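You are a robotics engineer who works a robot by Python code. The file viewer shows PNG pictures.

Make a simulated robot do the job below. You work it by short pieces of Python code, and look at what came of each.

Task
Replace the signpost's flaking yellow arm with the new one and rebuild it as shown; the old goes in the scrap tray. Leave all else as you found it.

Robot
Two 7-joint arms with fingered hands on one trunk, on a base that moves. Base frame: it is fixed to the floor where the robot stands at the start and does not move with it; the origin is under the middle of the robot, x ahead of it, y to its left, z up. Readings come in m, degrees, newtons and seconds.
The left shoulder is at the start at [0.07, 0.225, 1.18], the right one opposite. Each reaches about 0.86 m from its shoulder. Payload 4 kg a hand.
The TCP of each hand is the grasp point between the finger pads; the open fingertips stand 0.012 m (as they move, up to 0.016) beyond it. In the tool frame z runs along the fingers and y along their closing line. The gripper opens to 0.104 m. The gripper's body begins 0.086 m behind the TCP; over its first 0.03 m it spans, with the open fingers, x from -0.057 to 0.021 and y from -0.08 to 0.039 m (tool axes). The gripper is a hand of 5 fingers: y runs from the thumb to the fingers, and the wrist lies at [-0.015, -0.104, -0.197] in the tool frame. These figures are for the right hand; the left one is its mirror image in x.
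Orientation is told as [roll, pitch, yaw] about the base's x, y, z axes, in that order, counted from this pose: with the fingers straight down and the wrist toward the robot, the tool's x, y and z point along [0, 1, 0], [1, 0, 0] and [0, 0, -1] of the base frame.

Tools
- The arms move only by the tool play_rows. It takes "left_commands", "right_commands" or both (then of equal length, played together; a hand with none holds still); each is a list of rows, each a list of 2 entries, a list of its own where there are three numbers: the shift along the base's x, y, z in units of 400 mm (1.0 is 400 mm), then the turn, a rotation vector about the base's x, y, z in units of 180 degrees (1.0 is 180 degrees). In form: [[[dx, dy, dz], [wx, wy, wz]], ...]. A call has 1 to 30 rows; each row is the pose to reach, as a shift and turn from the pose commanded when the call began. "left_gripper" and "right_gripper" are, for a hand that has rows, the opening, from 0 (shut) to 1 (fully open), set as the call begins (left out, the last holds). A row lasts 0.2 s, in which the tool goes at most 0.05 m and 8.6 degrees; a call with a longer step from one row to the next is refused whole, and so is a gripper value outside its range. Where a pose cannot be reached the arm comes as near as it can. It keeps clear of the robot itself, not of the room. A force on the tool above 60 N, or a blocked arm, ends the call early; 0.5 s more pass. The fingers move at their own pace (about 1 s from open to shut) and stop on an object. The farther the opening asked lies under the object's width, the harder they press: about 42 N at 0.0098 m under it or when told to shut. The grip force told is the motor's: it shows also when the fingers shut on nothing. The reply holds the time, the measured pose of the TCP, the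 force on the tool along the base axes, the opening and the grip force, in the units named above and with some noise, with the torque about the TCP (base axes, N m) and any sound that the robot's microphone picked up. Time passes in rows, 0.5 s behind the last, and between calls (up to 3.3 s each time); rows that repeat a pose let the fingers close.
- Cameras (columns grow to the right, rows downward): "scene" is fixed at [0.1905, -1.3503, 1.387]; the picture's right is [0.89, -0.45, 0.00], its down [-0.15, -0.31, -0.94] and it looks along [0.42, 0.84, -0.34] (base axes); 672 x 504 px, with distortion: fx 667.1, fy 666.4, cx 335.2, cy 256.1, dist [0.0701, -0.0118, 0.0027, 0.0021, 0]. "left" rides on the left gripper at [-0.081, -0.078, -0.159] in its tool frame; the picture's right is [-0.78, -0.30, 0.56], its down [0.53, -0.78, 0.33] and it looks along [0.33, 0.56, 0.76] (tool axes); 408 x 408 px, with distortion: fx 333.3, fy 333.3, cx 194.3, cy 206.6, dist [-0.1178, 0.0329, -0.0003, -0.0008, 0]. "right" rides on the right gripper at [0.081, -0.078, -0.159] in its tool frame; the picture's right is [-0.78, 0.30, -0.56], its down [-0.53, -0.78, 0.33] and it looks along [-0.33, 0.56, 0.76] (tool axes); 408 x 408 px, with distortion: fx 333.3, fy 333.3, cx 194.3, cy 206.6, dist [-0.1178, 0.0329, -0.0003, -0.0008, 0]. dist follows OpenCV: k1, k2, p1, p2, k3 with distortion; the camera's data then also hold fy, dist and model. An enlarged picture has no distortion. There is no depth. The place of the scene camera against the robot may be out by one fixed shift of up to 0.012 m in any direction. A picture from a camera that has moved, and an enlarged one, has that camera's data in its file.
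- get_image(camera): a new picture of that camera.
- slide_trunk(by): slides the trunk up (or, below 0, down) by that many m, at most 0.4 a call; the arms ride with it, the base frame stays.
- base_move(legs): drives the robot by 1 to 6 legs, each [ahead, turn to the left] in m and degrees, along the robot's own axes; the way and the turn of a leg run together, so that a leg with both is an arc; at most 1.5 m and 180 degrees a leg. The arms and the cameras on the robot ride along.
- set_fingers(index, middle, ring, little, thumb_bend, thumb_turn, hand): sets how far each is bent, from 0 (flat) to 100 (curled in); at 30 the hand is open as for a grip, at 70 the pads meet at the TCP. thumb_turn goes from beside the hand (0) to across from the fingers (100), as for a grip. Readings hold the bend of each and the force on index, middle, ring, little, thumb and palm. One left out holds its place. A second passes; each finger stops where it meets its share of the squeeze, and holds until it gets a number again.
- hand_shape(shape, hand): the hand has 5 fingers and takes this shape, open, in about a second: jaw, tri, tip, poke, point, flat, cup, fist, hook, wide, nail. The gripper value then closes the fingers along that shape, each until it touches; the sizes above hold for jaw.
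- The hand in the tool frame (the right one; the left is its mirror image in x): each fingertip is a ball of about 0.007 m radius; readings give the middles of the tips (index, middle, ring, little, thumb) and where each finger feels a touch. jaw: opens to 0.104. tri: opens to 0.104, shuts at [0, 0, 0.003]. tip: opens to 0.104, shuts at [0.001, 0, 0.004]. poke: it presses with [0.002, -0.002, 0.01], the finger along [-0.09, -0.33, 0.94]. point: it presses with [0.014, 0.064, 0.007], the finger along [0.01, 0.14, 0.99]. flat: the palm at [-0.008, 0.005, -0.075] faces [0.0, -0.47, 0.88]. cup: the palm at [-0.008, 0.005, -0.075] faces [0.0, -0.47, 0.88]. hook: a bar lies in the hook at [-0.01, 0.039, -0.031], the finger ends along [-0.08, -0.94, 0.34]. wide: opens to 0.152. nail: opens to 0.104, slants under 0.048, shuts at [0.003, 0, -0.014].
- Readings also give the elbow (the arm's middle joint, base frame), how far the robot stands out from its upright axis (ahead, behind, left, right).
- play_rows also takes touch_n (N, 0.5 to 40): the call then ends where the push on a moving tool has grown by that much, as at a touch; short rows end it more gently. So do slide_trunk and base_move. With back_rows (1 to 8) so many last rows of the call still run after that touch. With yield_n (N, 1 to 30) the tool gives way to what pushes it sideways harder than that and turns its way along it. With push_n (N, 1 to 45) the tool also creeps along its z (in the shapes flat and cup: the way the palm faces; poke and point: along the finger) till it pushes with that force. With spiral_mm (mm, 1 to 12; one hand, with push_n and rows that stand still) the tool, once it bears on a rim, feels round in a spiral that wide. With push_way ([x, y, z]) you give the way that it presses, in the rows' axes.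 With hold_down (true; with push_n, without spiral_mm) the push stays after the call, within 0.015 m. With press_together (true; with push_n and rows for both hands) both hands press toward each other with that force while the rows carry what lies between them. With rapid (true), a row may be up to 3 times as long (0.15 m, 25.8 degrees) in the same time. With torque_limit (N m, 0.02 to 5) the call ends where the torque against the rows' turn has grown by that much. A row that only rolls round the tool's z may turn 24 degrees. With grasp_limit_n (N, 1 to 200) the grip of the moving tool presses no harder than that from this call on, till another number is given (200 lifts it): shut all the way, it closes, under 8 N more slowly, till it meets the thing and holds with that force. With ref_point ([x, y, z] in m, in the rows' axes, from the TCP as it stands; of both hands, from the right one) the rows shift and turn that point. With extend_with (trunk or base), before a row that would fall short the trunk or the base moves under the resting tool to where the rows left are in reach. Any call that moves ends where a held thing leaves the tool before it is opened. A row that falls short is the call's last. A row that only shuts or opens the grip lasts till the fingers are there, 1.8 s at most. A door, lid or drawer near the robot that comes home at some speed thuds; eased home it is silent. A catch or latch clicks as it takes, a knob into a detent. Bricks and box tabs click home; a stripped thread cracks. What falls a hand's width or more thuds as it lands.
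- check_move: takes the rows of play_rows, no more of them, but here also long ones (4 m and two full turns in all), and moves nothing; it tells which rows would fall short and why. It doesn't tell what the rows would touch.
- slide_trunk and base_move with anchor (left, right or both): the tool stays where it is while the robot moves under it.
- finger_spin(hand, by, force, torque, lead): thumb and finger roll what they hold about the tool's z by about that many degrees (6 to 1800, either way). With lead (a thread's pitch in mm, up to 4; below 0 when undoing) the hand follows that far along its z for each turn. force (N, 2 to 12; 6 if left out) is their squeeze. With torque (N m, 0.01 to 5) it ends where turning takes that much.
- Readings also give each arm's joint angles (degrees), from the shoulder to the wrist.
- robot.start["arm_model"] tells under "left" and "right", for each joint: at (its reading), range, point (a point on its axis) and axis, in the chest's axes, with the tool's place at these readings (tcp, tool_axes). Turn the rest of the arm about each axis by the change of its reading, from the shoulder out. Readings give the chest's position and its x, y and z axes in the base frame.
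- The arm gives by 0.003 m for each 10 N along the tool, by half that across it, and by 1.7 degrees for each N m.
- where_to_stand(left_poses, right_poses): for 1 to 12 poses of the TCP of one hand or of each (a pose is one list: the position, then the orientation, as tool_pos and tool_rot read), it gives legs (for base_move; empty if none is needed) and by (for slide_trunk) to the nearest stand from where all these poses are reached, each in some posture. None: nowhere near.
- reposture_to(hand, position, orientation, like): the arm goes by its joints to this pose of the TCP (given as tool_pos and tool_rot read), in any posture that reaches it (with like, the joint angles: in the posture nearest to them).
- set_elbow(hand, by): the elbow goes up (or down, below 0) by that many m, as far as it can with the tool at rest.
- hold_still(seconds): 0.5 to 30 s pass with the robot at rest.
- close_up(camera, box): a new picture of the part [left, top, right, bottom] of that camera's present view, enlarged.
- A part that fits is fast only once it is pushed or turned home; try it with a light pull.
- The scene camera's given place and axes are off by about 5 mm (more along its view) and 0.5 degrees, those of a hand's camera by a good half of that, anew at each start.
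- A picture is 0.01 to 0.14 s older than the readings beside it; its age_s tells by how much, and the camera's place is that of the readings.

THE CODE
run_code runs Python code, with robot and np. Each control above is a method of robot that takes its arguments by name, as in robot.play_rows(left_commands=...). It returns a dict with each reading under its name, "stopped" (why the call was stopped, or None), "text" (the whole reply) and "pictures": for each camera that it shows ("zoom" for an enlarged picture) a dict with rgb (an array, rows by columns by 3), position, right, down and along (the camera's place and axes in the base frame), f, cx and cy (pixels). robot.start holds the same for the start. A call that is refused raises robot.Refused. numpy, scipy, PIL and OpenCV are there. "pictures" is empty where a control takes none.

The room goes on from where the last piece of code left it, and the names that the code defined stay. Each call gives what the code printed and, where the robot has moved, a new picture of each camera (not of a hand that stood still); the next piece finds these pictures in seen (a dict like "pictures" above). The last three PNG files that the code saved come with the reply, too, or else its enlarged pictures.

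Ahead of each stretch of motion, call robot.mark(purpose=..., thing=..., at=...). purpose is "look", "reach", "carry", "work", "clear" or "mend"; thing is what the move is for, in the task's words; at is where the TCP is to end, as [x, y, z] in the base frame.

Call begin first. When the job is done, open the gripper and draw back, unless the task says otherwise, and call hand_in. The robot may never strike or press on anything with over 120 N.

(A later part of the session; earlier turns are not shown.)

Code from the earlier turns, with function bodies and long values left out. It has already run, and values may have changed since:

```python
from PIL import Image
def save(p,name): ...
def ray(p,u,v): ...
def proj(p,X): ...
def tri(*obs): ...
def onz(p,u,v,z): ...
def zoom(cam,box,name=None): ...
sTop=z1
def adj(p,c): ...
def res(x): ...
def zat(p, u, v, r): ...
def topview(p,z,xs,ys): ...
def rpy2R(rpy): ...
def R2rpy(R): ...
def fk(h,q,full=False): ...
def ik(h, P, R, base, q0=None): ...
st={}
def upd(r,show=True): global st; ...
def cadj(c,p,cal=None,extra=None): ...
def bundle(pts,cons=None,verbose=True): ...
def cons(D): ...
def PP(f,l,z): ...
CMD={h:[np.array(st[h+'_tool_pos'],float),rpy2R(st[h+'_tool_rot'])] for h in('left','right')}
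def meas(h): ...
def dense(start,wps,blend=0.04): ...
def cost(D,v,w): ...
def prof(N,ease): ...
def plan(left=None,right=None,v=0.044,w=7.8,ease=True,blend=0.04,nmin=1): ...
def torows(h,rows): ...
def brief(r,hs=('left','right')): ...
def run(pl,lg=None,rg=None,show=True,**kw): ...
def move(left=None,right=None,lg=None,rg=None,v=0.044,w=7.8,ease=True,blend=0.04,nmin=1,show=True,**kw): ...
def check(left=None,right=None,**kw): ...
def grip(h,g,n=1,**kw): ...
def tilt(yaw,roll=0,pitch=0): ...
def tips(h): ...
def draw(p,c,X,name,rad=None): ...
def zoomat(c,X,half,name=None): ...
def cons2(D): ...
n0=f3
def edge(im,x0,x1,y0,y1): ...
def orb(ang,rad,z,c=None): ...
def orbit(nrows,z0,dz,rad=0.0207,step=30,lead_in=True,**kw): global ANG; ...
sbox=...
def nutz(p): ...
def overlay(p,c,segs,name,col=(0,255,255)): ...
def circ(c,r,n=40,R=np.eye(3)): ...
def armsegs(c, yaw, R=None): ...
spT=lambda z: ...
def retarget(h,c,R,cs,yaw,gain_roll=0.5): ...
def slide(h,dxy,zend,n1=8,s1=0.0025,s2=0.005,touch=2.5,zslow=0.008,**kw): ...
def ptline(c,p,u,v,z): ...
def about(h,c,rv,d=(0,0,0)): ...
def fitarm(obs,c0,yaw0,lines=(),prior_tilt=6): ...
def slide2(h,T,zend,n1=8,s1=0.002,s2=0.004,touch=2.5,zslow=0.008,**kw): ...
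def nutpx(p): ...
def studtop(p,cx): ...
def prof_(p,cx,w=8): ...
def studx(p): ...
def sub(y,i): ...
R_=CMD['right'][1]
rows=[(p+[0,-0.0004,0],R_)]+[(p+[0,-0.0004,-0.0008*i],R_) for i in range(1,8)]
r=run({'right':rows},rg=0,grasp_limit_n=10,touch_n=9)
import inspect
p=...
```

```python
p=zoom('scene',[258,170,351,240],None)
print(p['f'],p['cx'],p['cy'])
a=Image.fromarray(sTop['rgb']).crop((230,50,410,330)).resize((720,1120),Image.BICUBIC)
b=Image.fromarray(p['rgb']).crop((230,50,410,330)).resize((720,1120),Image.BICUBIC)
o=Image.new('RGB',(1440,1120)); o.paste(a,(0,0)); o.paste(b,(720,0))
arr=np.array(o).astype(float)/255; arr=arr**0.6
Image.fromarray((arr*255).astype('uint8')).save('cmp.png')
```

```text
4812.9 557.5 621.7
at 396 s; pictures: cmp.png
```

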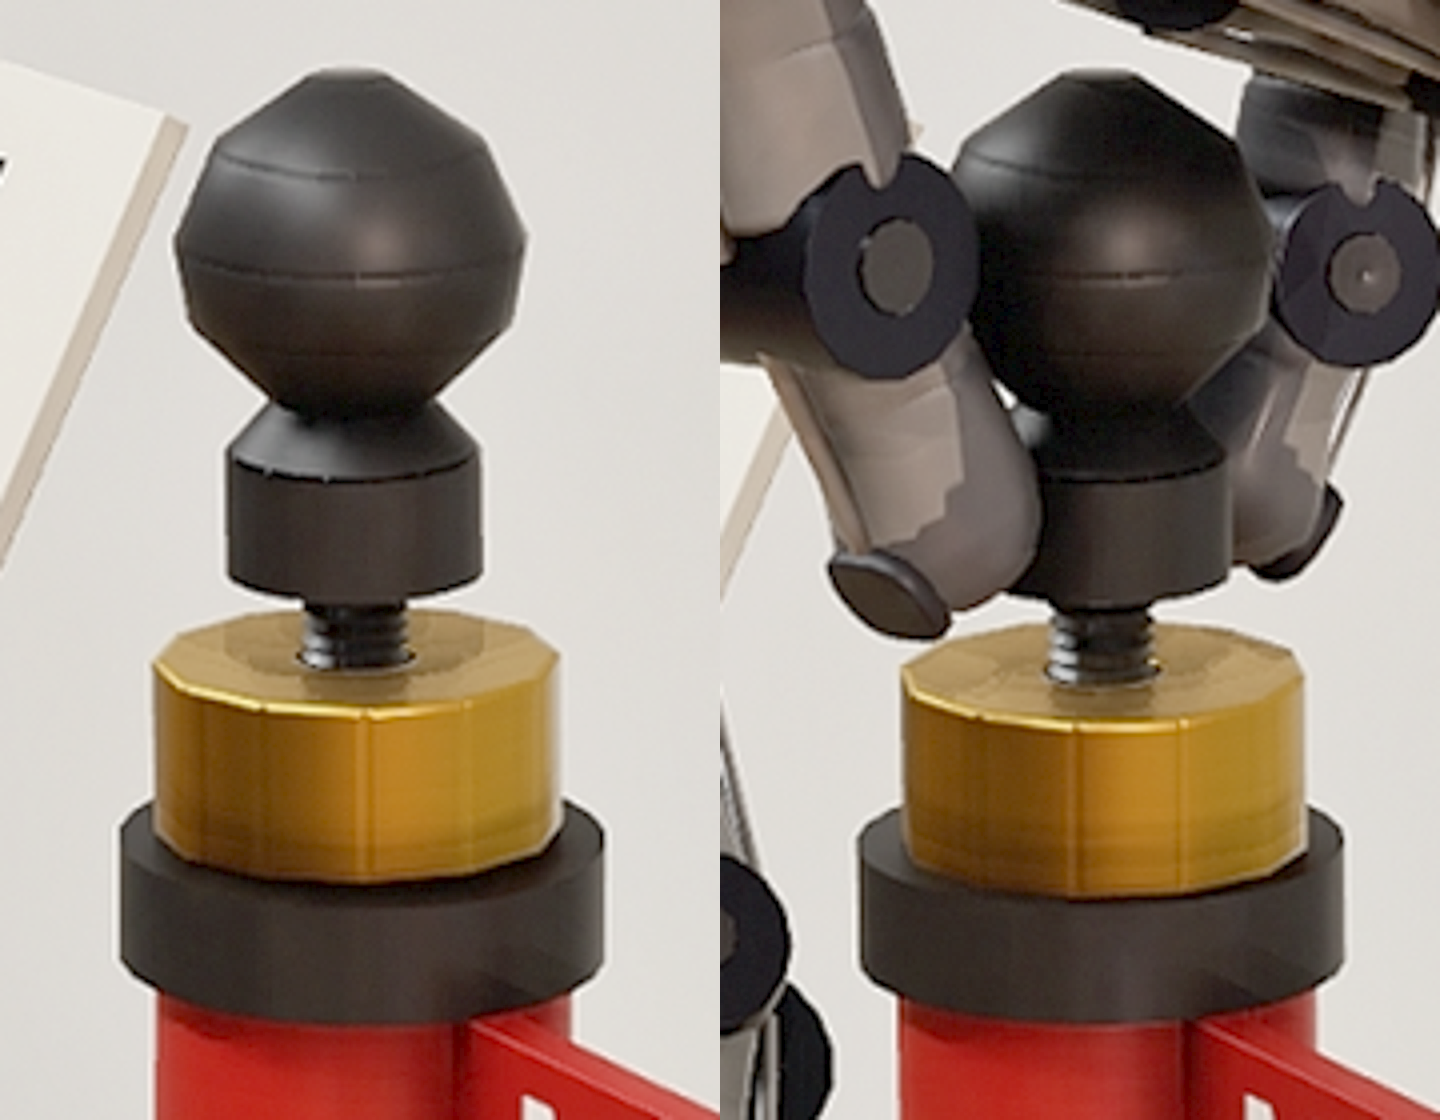

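```python
print(st['right_force'], st['right_tool_pos'], st['right_opening'])
p0,R0=CMD['right']
robot.mark(purpose='work',thing='finial (light pull to check the fit)',at=[float(p0[0]),float(p0[1]),1.047])
up=lambda z:(np.array([p0[0],p0[1],z]),R0)
r=run({'right':[up(1.0440),up(1.0452),up(1.0462),up(1.0462),up(1.0462)]})
print(tips('right')[[0,4]].round(4))
p=zoom('scene',[258,170,351,240],None)
def cmp(p,name='cmp.png'):
    a=Image.fromarray(sTop['rgb']).crop((230,50,410,330)).resize((540,840),Image.BICUBIC)
    b=Image.fromarray(p['rgb']).crop((230,50,410,330)).resize((540,840),Image.BICUBIC)
    o=Image.new('RGB',(1080,840)); o.paste(a,(0,0)); o.paste(b,(540,0))
    arr=np.array(o).astype(float)/255; arr=arr**0.6
    Image.fromarray((arr*255).astype('uint8')).save(name)
cmp(p)
```

```text
[-0.8, -0.6, 6.4] [0.7555, -0.093, 1.046] 0.012
t 397.5 stopped: None
  right pos [0.7556, -0.0938, 1.0471] rot [-0.1, 0.0, 8.4] F [0.4, 0.2, 3.1] T [0.01, -0.04, -0.01] open 0.012 grip 9.8 [10.0, 0.0, 0.0, 0.1, 9.6, 0.0] q [111.0, 36.5, -102.9, 108.7, -108.5, 68.6, -110.8] dev mm [-0.2 -1.7  0.9]
  >> left_mean force: [0.27, -0.28, -0.17]
  >> left_touch: [[-0.009, 0.0028, 0.004], [0.0089, 0.0032, 0.0064], -, -, [-0.0002, -0.001, 0.0019]]
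  >> right_mean force: [-0.13, 0.43, 2.81]
  >> right_touch: [[0.0006, 0.0081, 0.004], -, -, -, [0.0004, -0.0101, 0.0014]]
  >> right joints allow a turn about the tool's z of: [310.0, -40.0]
[[ 0.7661 -0.0899  1.0426]
 [ 0.7401 -0.0969  1.0432]]
at 398 s; pictures: scene, cmp.png
```

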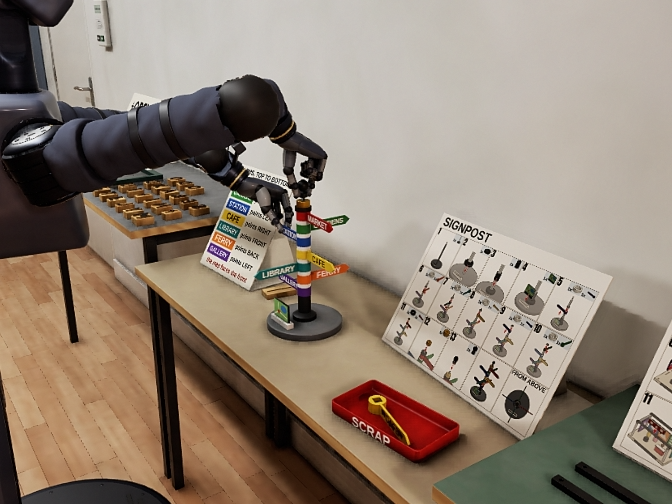

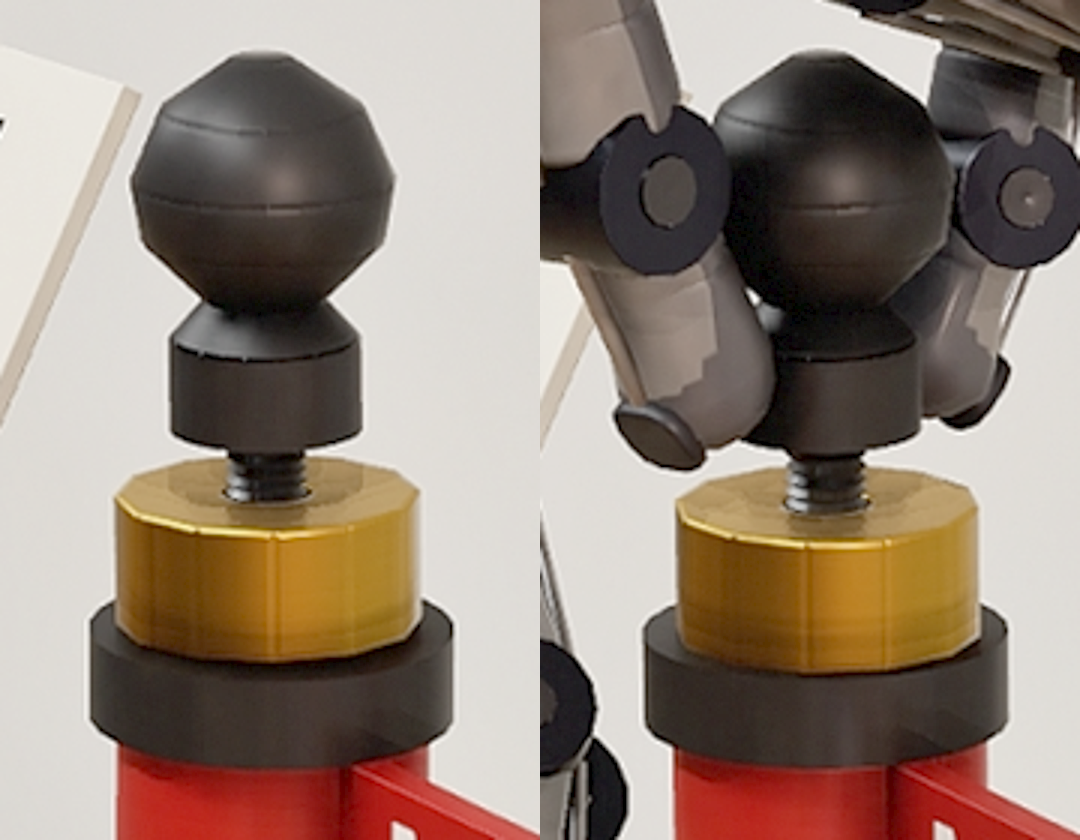

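```python
r=run({'right':[up(1.0475),up(1.0488),up(1.0500),up(1.0508),up(1.0508),up(1.0508)]},touch_n=5.3)
print(tips('right')[[0,4]].round(4), CMD['right'][0])
cmp(zoom('scene',[258,170,351,240],None))
```

```text
t 398.9 stopped: None
  right pos [0.7569, -0.0928, 1.0517] rot [-0.1, 0.0, 8.4] F [0.3, 1.2, 0.4] T [0.0, -0.01, -0.01] open 0.0117 grip 9.9 [10.1, 0.0, 0.0, 0.0, 9.3, 0.0] q [111.3, 36.6, -102.7, 108.5, -107.9, 68.9, -111.2] dev mm [ 1.1 -0.7  0.9]
  >> left_mean force: [0.07, -0.37, 0.31]
  >> left_touch: [[-0.009, 0.0025, 0.0045], [0.0093, 0.0026, 0.0066], -, -, [0.0, -0.0013, 0.0025]]
  >> right_mean force: [0.61, 0.78, 0.37]
  >> right_touch: [[0.001, 0.0077, 0.0041], -, -, -, [0.0003, -0.0106, 0.0017]]
  >> right joints allow a turn about the tool's z of: [310.0, -40.0]
[[ 0.7677 -0.0883  1.0477]
 [ 0.7414 -0.0959  1.0478]] [ 0.7558 -0.0921  1.0508]
at 399 s; pictures: scene, right, cmp.png
```

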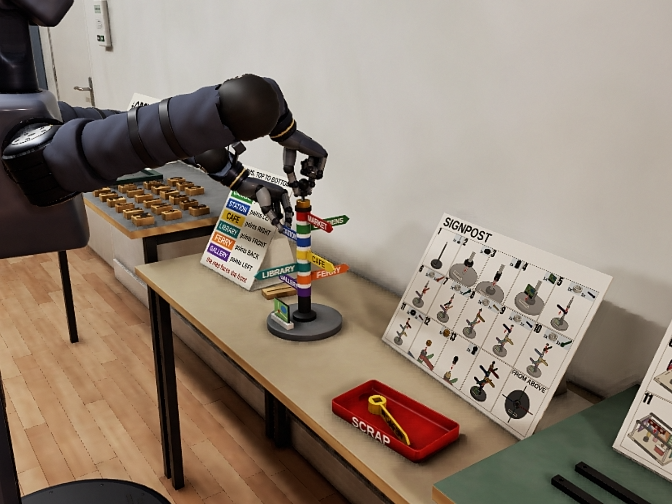

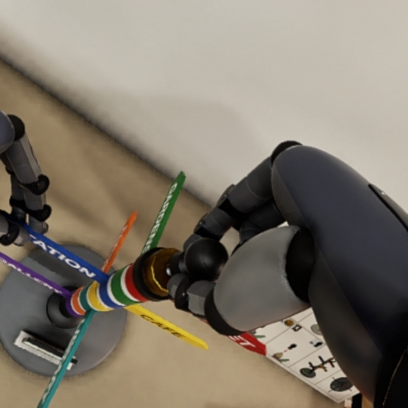

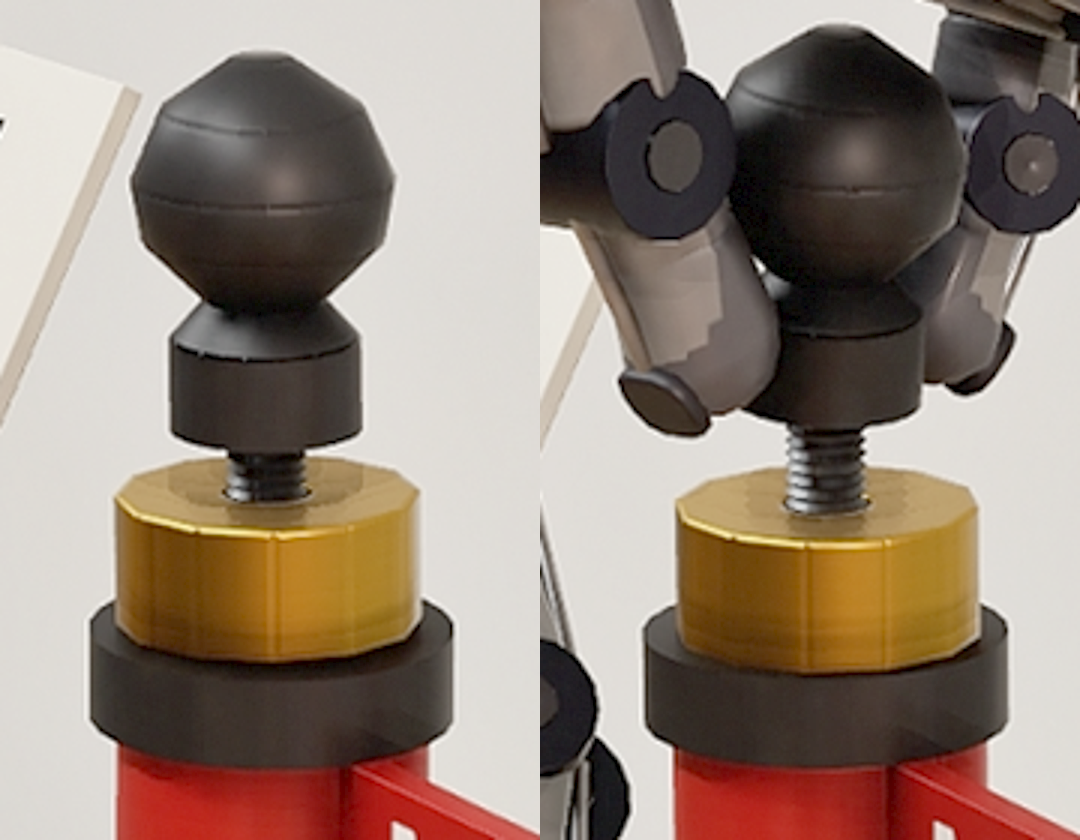

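```python
zoom('scene',[385,300,485,400],'c1.png')
zoom('scene',[405,335,475,400],'c2.png')
zoom('scene',[375,205,615,440],'c3.png')
```

```text
at 399 s; pictures: c1.png, c2.png, c3.png
```

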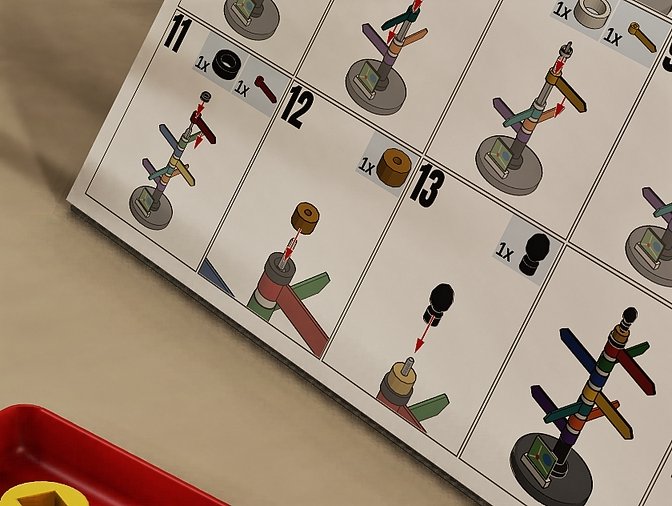

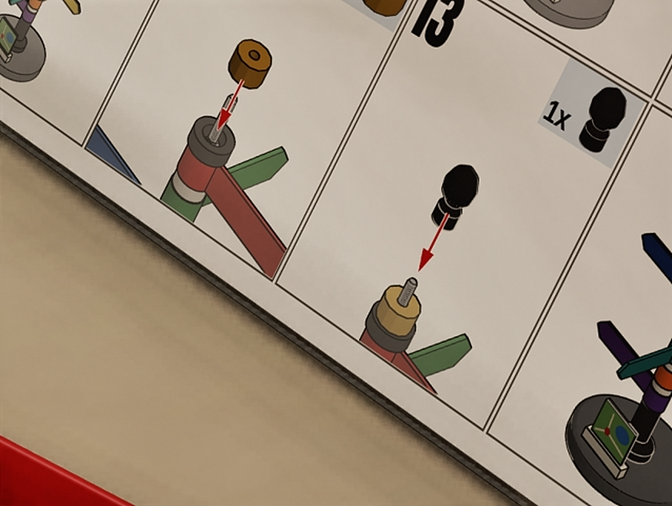

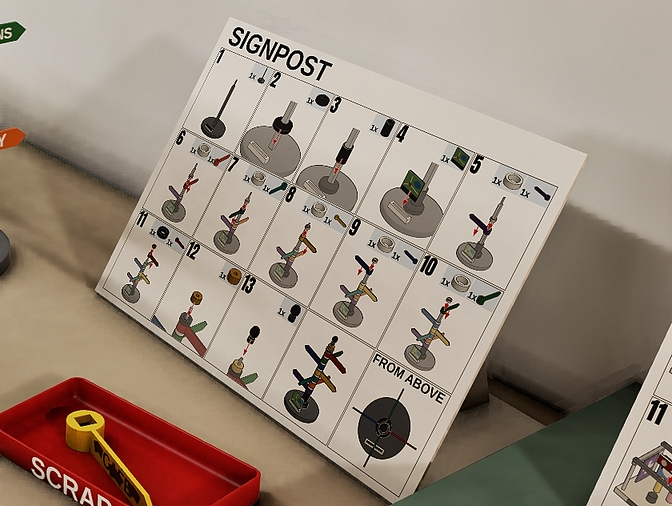

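```python
robot.mark(purpose='work',thing='finial (press it home)',at=[float(p0[0]),float(p0[1]),1.044])
zs=np.arange(1.0493,1.0355,-0.0015)
r=run({'right':[up(z) for z in zs]+[up(zs[-1])]*2},touch_n=12)
print(tips('right')[[0,4]].round(4), CMD['right'][0])
cmp(zoom('scene',[258,170,351,240],None))
```

```text
t 401.5 stopped: None
  right pos [0.7565, -0.0928, 1.0413] rot [-0.1, -0.2, 8.6] F [0.6, 0.5, 9.3] T [0.01, -0.05, 0.0] open 0.0116 grip 10.5 [12.4, 0.0, 0.0, 0.0, 10.2, 0.1] q [110.2, 36.6, -103.2, 109.0, -109.9, 68.1, -110.1] dev mm [ 0.7 -0.7  5.5]
  >> left_mean force: [0.22, -0.1, -0.05]
  >> left_touch: [[-0.0088, 0.0029, 0.0043], [0.0082, 0.0037, 0.0065], -, -, [0.0006, -0.0014, 0.0017]]
  >> right_mean force: [0.31, 0.82, 9.43]
  >> right_touch: [[0.0013, 0.0091, 0.0058], -, -, -, [-0.0003, -0.0095, 0.0029]]
  >> right joints allow a turn about the tool's z of: [310.0, -40.0]
[[ 0.7665 -0.0881  1.0369]
 [ 0.7419 -0.0983  1.0388]] [ 0.7558 -0.0921  1.0358]
at 402 s; pictures: scene, right, cmp.png
```

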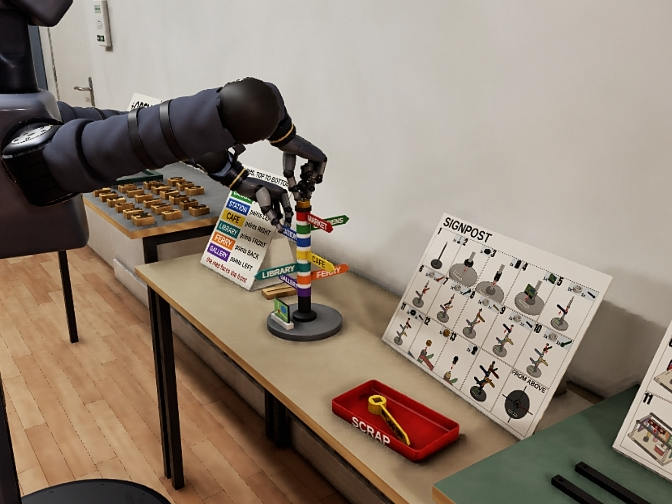

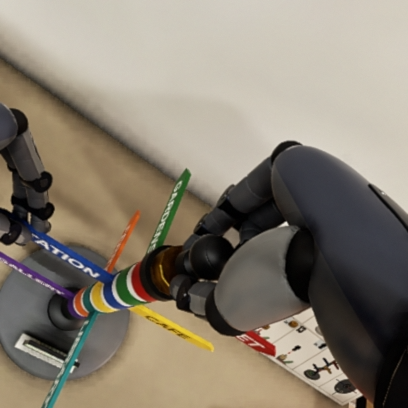

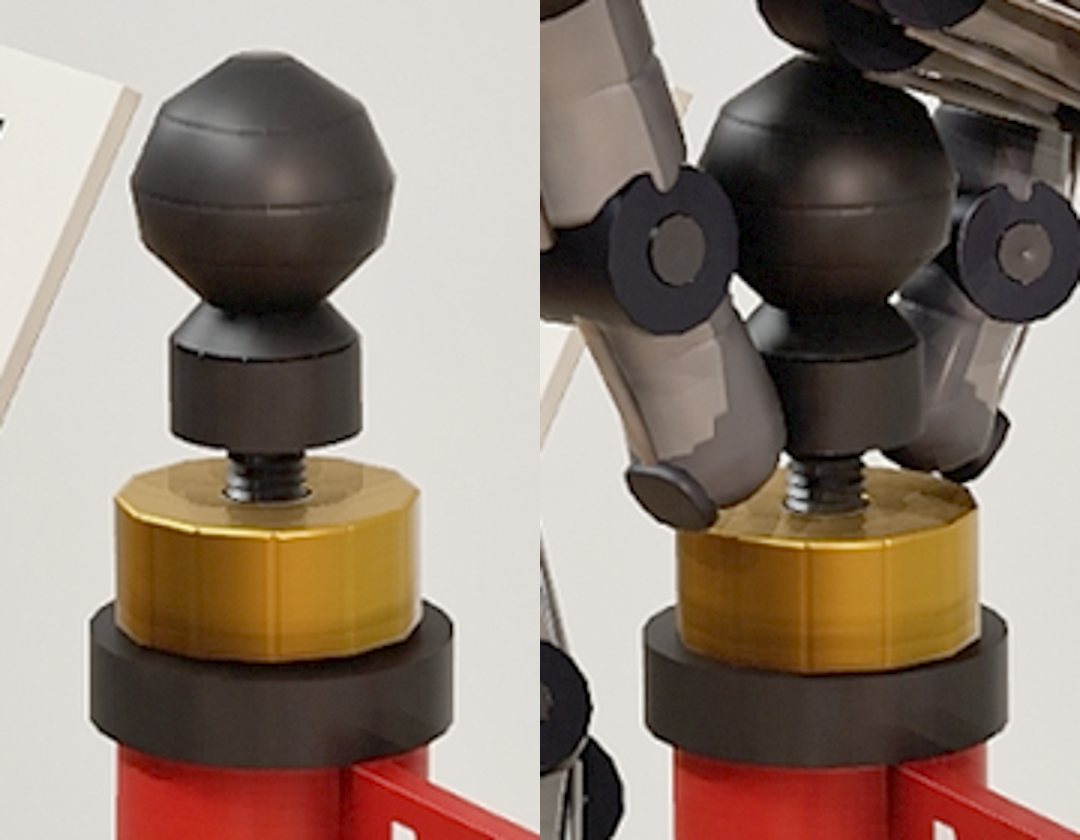

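```python
robot.mark(purpose='work',thing='finial (light pull to check the fit)',at=[float(p0[0]),float(p0[1]),1.046])
zs=np.arange(1.0373,1.0475,-0.0015*-1)
r=run({'right':[up(z) for z in zs]+[up(zs[-1])]*2},touch_n=11.5)
print(tips('right')[[0,4]].round(4), CMD['right'][0])
cmp(zoom('scene',[258,170,351,240],None))
```

```text
t 403.5 stopped: None
  right pos [0.7566, -0.094, 1.0462] rot [-0.1, 0.2, 8.5] F [1.6, 1.2, -1.0] T [-0.03, 0.01, 0.01] open 0.0116 grip 9.8 [9.8, 0.0, 0.0, 0.0, 9.0, 0.0] q [110.7, 36.6, -102.8, 108.8, -108.6, 68.8, -110.8] dev mm [ 0.8 -1.9 -0.1]
  >> left_mean force: [-0.61, -0.42, -0.34]
  >> left_touch: [[-0.0091, 0.0014, 0.0051], [0.0098, 0.0032, 0.0057], -, -, [0.0001, -0.0012, 0.001]]
  >> right_mean force: [0.91, 0.4, -0.59]
  >> right_touch: [[0.0012, 0.0078, 0.0039], -, -, -, [0.0006, -0.0106, 0.0032]]
  >> right joints allow a turn about the tool's z of: [310.0, -40.0]
[[ 0.7681 -0.0896  1.0421]
 [ 0.742  -0.0983  1.0431]] [ 0.7558 -0.0921  1.0463]
at 404 s; pictures: scene, right, cmp.png
```

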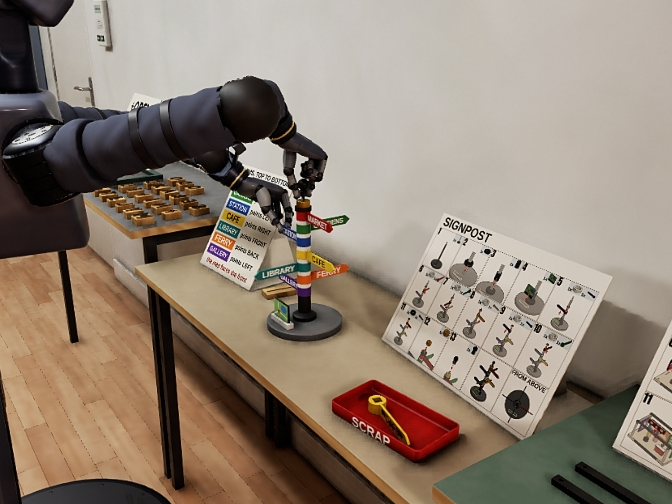

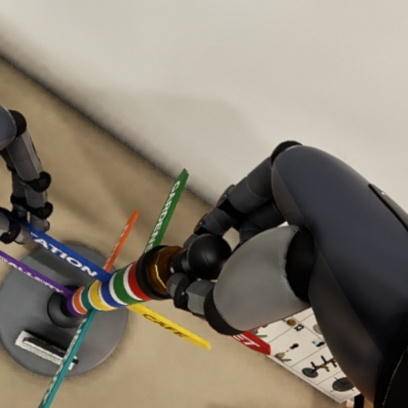

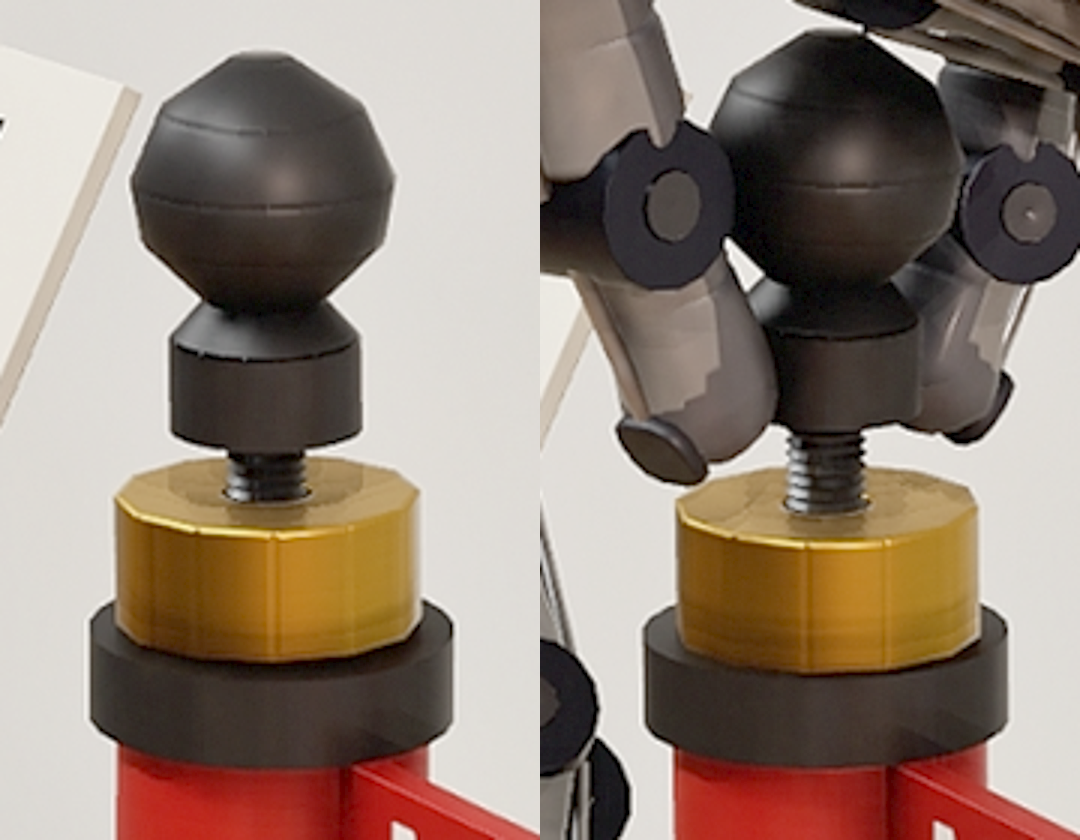

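```python
robot.mark(purpose='work',thing='finial (lift clear to press it home anew)',at=[float(p0[0]),float(p0[1]),1.056])
r=run({'right':[up(z) for z in (1.049,1.053,1.056)]})
print(tips('right')[[0,4]].round(4), CMD['right'][0])
cmp(zoom('scene',[258,170,351,240],None))
zoomat('r',PP(0,0,1.048),45,'z2.png')
```

```text
t 404.4 stopped: None
  right pos [0.7556, -0.0931, 1.0561] rot [-0.1, 0.1, 8.5] F [0.9, -0.1, -0.4] T [-0.02, -0.01, -0.03] open 0.0108 grip 10.2 [8.3, 0.0, 0.1, 0.0, 8.3, 0.0] q [111.6, 36.6, -102.1, 108.3, -107.3, 69.5, -111.7] dev mm [-0.2 -1.   0.1]
  >> left_touch: [[-0.009, 0.0029, 0.0042], [0.0091, 0.0035, 0.0063], -, -, [0.0002, -0.0009, 0.0014]]
  >> right_touch: [[0.0018, 0.0085, 0.0034], -, -, -, [0.0002, -0.0089, 0.0029]]
  >> right joints allow a turn about the tool's z of: [320.0, -40.0]
[[ 0.7649 -0.0897  1.0524]
 [ 0.7412 -0.0964  1.053 ]] [ 0.7558 -0.0921  1.056 ]
at 404 s; pictures: scene, right, cmp.png, z2.png
```

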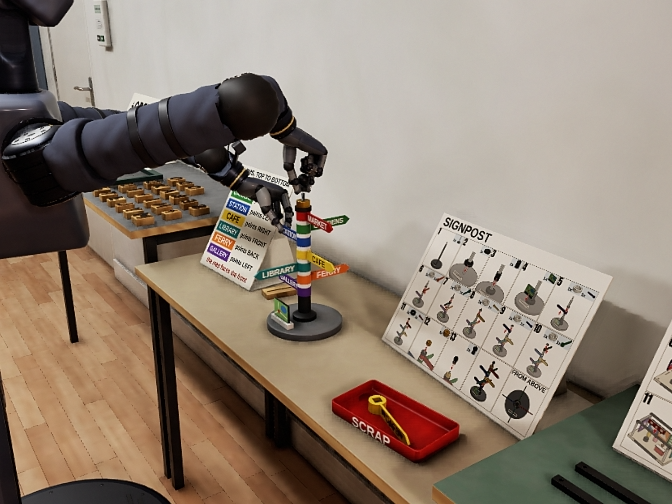

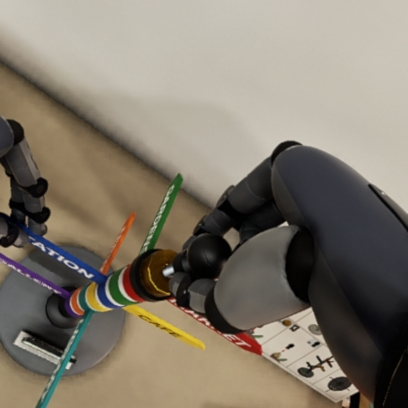

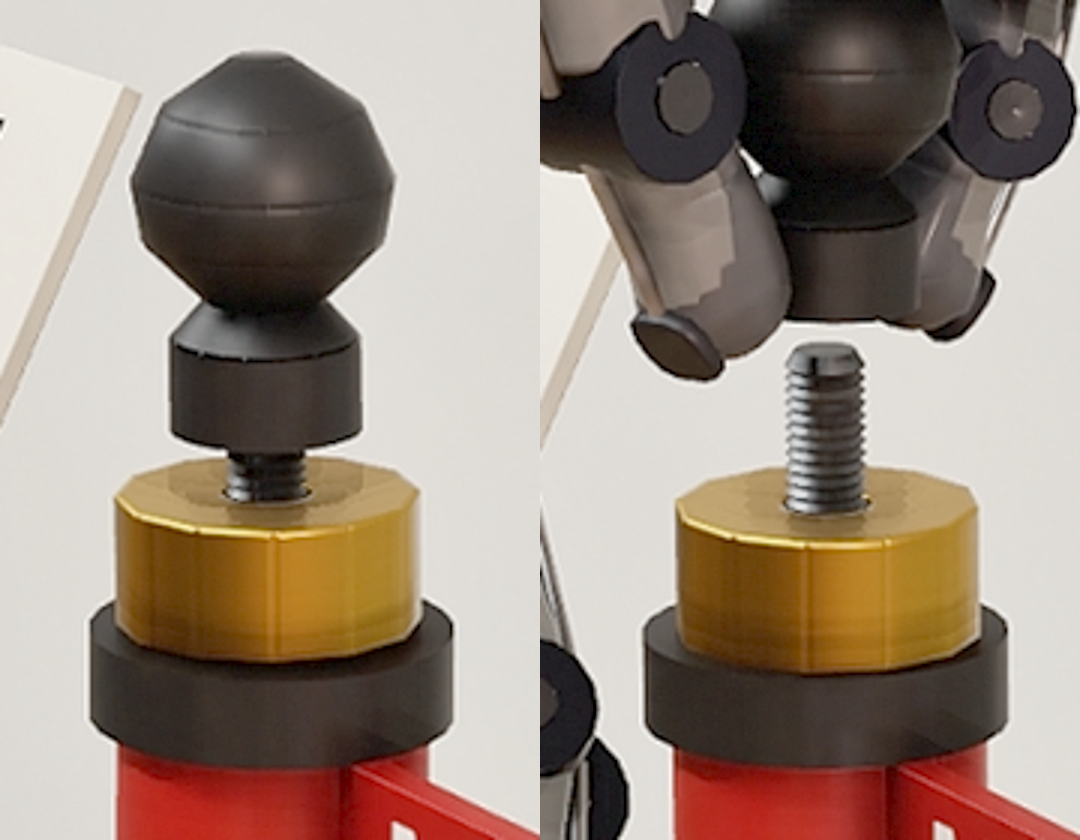

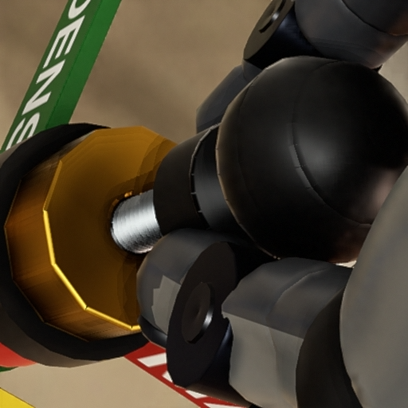

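```python
robot.mark(purpose='carry',thing='finial (onto the stud)',at=[float(p0[0]),float(p0[1]),1.043])
zs=[1.0535,1.051,1.0485,1.046,1.044,1.0425,1.0415]
r=run({'right':[up(z) for z in zs]},touch_n=4)
print(tips('right')[[0,4]].round(4), CMD['right'][0])
cmp(zoom('scene',[258,170,351,240],None))
```

```text
t 406.0 stopped: None
  right pos [0.7551, -0.0921, 1.0435] rot [-0.1, 0.1, 8.5] F [-0.4, -0.4, 2.2] T [0.03, -0.02, 0.01] open 0.0107 grip 9.9 [8.6, 0.0, 0.0, 0.0, 8.6, 0.0] q [110.2, 36.5, -102.8, 108.7, -109.3, 68.6, -110.6] dev mm [-0.7  0.   2. ]
  >> left_touch: [[-0.009, 0.0032, 0.0044], [0.0096, 0.0028, 0.0063], -, -, [-0.0003, -0.0011, 0.0008]]
  >> right_touch: [[0.0006, 0.0076, 0.0036], -, -, -, [0.0002, -0.0097, 0.0024]]
  >> right joints allow a turn about the tool's z of: [310.0, -40.0]
[[ 0.7644 -0.0887  1.0398]
 [ 0.7407 -0.0954  1.0404]] [ 0.7558 -0.0921  1.0415]
at 406 s; pictures: scene, right, cmp.png
```

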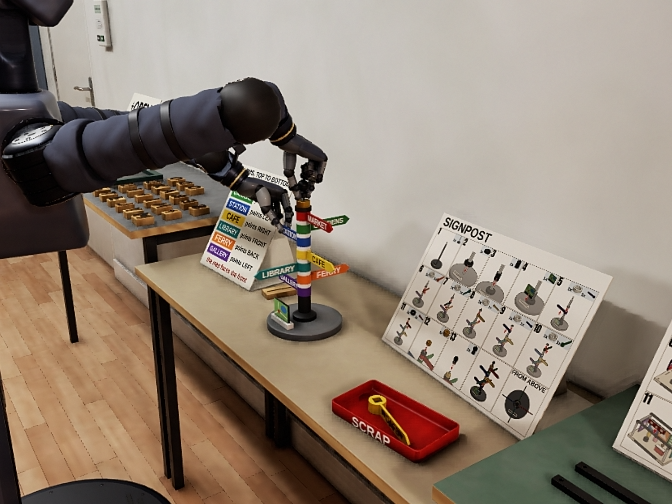

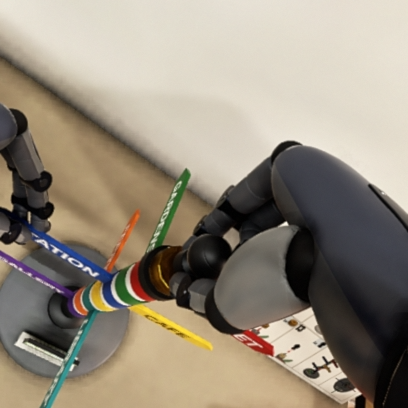

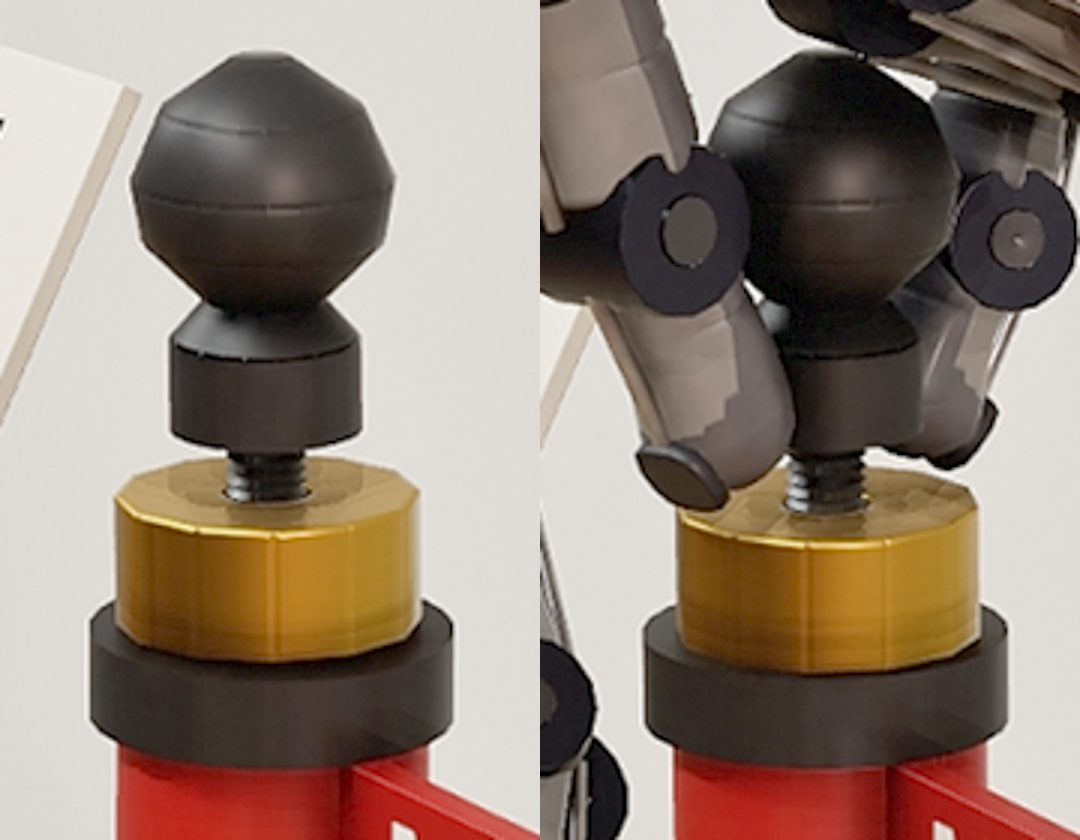

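```python
pp=np.array([0.7551,-0.0925,0])
at=lambda z:(np.array([pp[0],pp[1],z]),R0)
robot.mark(purpose='reach',thing='finial (fingertips onto its top)',at=[0.7551,-0.0925,1.089])
r=run({'right':[up(1.0435),up(1.047),up(1.058),at(1.073),at(1.085),at(1.090)]},rg=0.36)
cmp(zoom('scene',[258,170,351,240],None))
zoomat('s',PP(0,0,1.07),24,'z1.png')
```

```text
t 407.6 stopped: None
  right pos [0.7554, -0.0933, 1.0904] rot [-0.1, 0.2, 8.5] F [-0.1, -0.1, 0.4] T [0.0, 0.02, -0.02] open 0.0367 grip 0.1 [0.1, 0.1, 0.0, 0.0, 0.1, 0.1] q [114.0, 36.4, -99.5, 106.6, -103.3, 72.1, -114.5] dev mm [ 0.3 -0.8  0.4]
  >> left_touch: [[-0.0091, 0.003, 0.0038], [0.0091, 0.0034, 0.0059], -, -, [0.0001, -0.0011, 0.0019]]
  >> right joints allow a turn about the tool's z of: [140.0, -40.0]
at 408 s; pictures: scene, right, cmp.png, z1.png
```

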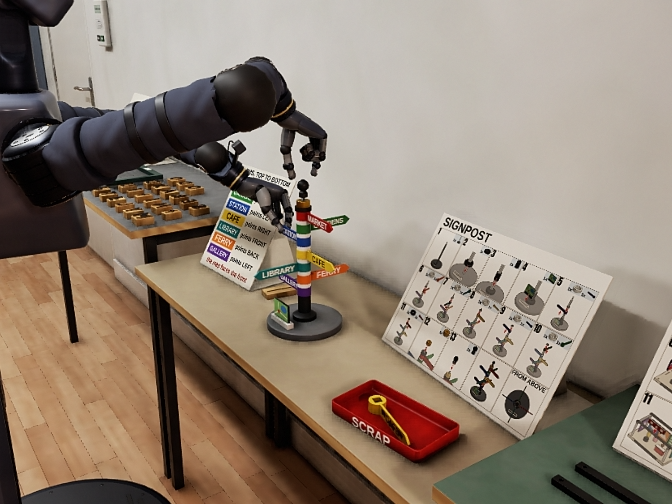

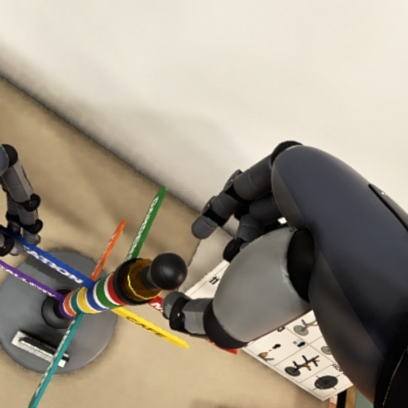

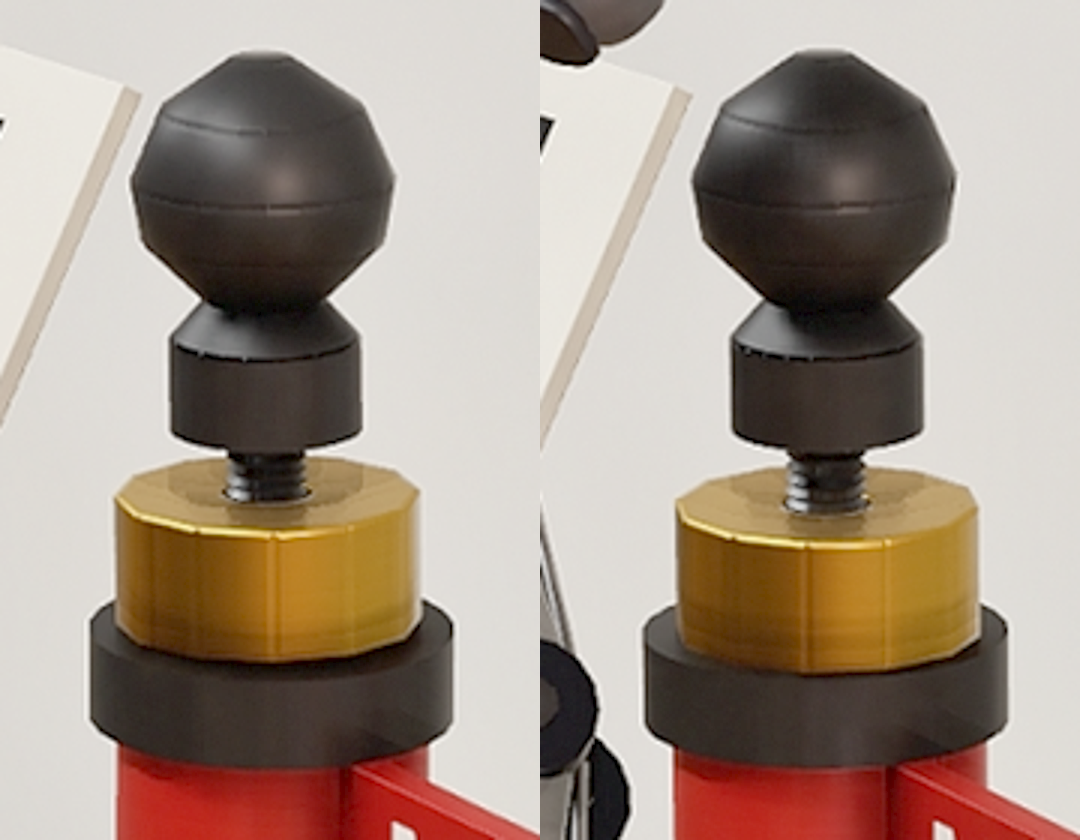

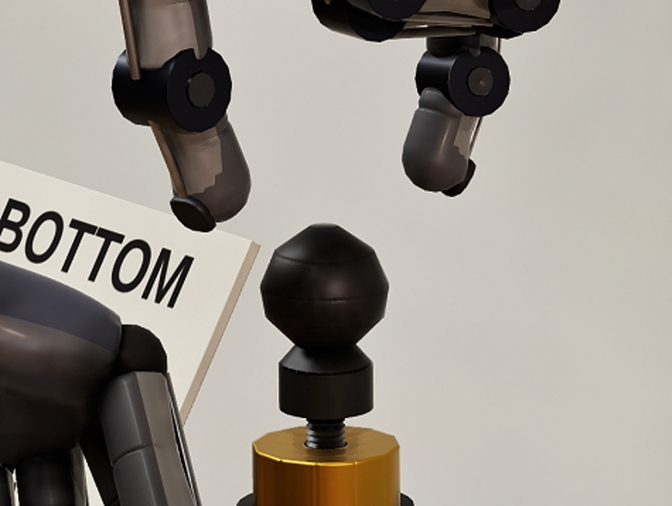

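```python
r=grip('right',0.0,n=1,grasp_limit_n=16)
print(st['right_fingertips']); print(tips('right')[[0,4]].round(4))
zoomat('s',PP(0,0,1.075),14,'z1.png')
zoomat('r',PP(0,0,1.075),45,'z2.png')
```

```text
t 409.7 stopped: None
  right pos [0.7554, -0.0933, 1.0904] rot [-0.1, 0.2, 8.5] F [0.2, 0.2, -0.1] T [0.0, 0.01, -0.02] open 0.0001 grip 15.7 [0.0, 0.0, 0.0, 0.1, 0.1, 0.0] q [114.0, 36.4, -99.5, 106.6, -103.3, 72.1, -114.5] dev mm [ 0.3 -0.8  0.4]
  >> left_mean force: [0.1, 0.09, -0.06]
  >> left_touch: [[-0.0088, 0.0032, 0.0039], [0.0088, 0.0026, 0.0053], -, -, [-0.0002, -0.0006, 0.0018]]
  >> right_mean force: [-0.08, 0.08, -0.04]
  >> right joints allow a turn about the tool's z of: [140.0, -40.0]
[[0.0015, 0.0045, 0.0043], [-0.0086, -0.0032, -0.0476], [-0.025, -0.0072, -0.0555], [-0.0355, -0.0077, -0.0623], [0.0004, -0.0065, 0.0027]]
[[ 0.7593 -0.0906  1.0861]
 [ 0.7491 -0.0948  1.0877]]
at 410 s; pictures: scene, right, z1.png, z2.png
```

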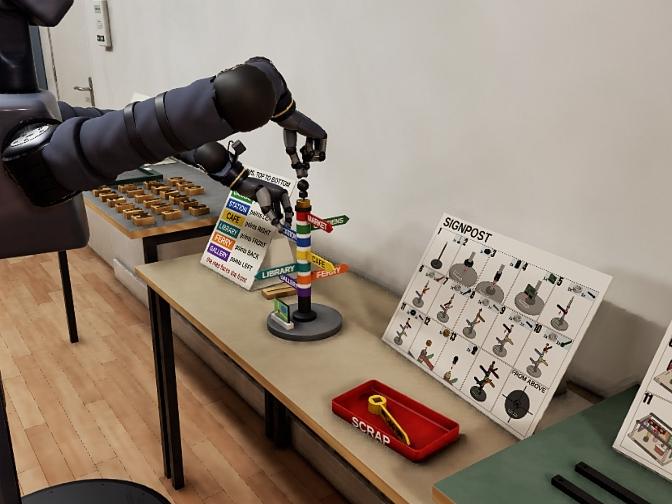

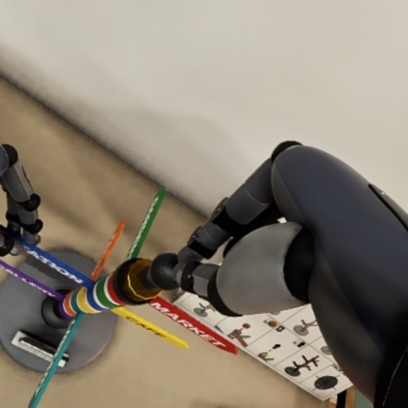

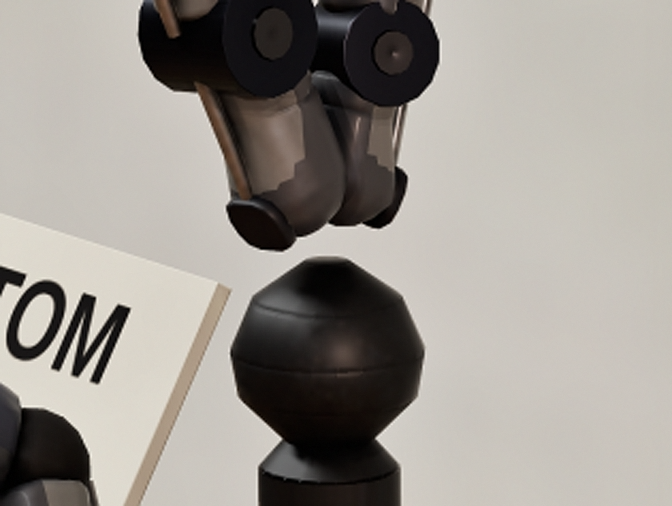

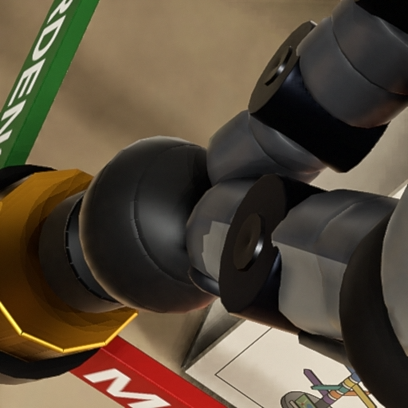

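```python
pp=np.array([0.7557,-0.0920,0])
robot.mark(purpose='work',thing='finial (press it home from above)',at=[0.7557,-0.092,1.082])
zs=[1.087,1.0845]+list(np.arange(1.083,1.0695,-0.0015))
r=run({'right':[at(z) for z in zs]},touch_n=19)
print(r['text'][:300])
print(st['right_fingertips']); print(tips('right')[[0,4]].round(4), CMD['right'][0])
cmp(zoom('scene',[258,170,351,240],None))
zoomat('s',PP(0,0,1.075),14,'z1.png')
```

```text
t 412.6 stopped: None
  right pos [0.7572, -0.0909, 1.0799] rot [0.1, -0.6, 8.5] F [2.9, 0.2, 15.6] T [0.04, -0.04, 0.0] open 0.0001 grip 5.2 [18.6, 0.0, 0.0, 0.0, 10.0, 0.0] q [113.4, 36.3, -100.9, 107.1, -105.2, 70.4, -113.1] dev mm [ 1.5  1.1 10.4]
  >> left_touch: [[-0.0091, 0.0028, 0.0044], [0.0083, 0.0027, 0.0072], -, -, [-0.0001, -0.0017, 0.002]]
  >> right_touch: [[0.0011, 0.001, 0.007], -, -, -, [-0.0008, -0.0062, 0.0051]]
  >> right joints allow a turn about the tool's z of: [150.0, -40.0]
  >> heard: snap
t: 412.6
left_tool_pos: [0.7428, 0.0003, 0.9426]
left_tool_rot: [-34.8, -0.3, 8.4]
left_force: [-0.1, -0.6, -0.6]
left_wrist_torque: [0.01, -0.03, 0.01]
left_opening: 0.0
left_finger_force: 10.9
left_shape: tri
left_bend: [70.0, 70.0, 100.0, 100.0, 70.0, 100.0]
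left_finger forces: [4.7, 4.5, 0.0, 0.
[[0.0026, 0.0001, 0.0034], [-0.0086, -0.0024, -0.0518], [-0.0256, -0.0058, -0.0597], [-0.036, -0.0069, -0.0651], [-0.003, -0.0101, 0.0042]]
[[ 0.7566 -0.0884  1.0765]
 [ 0.7484 -0.0967  1.0756]] [ 0.7557 -0.092   1.0695]
at 413 s; pictures: scene, right, cmp.png, z1.png
```

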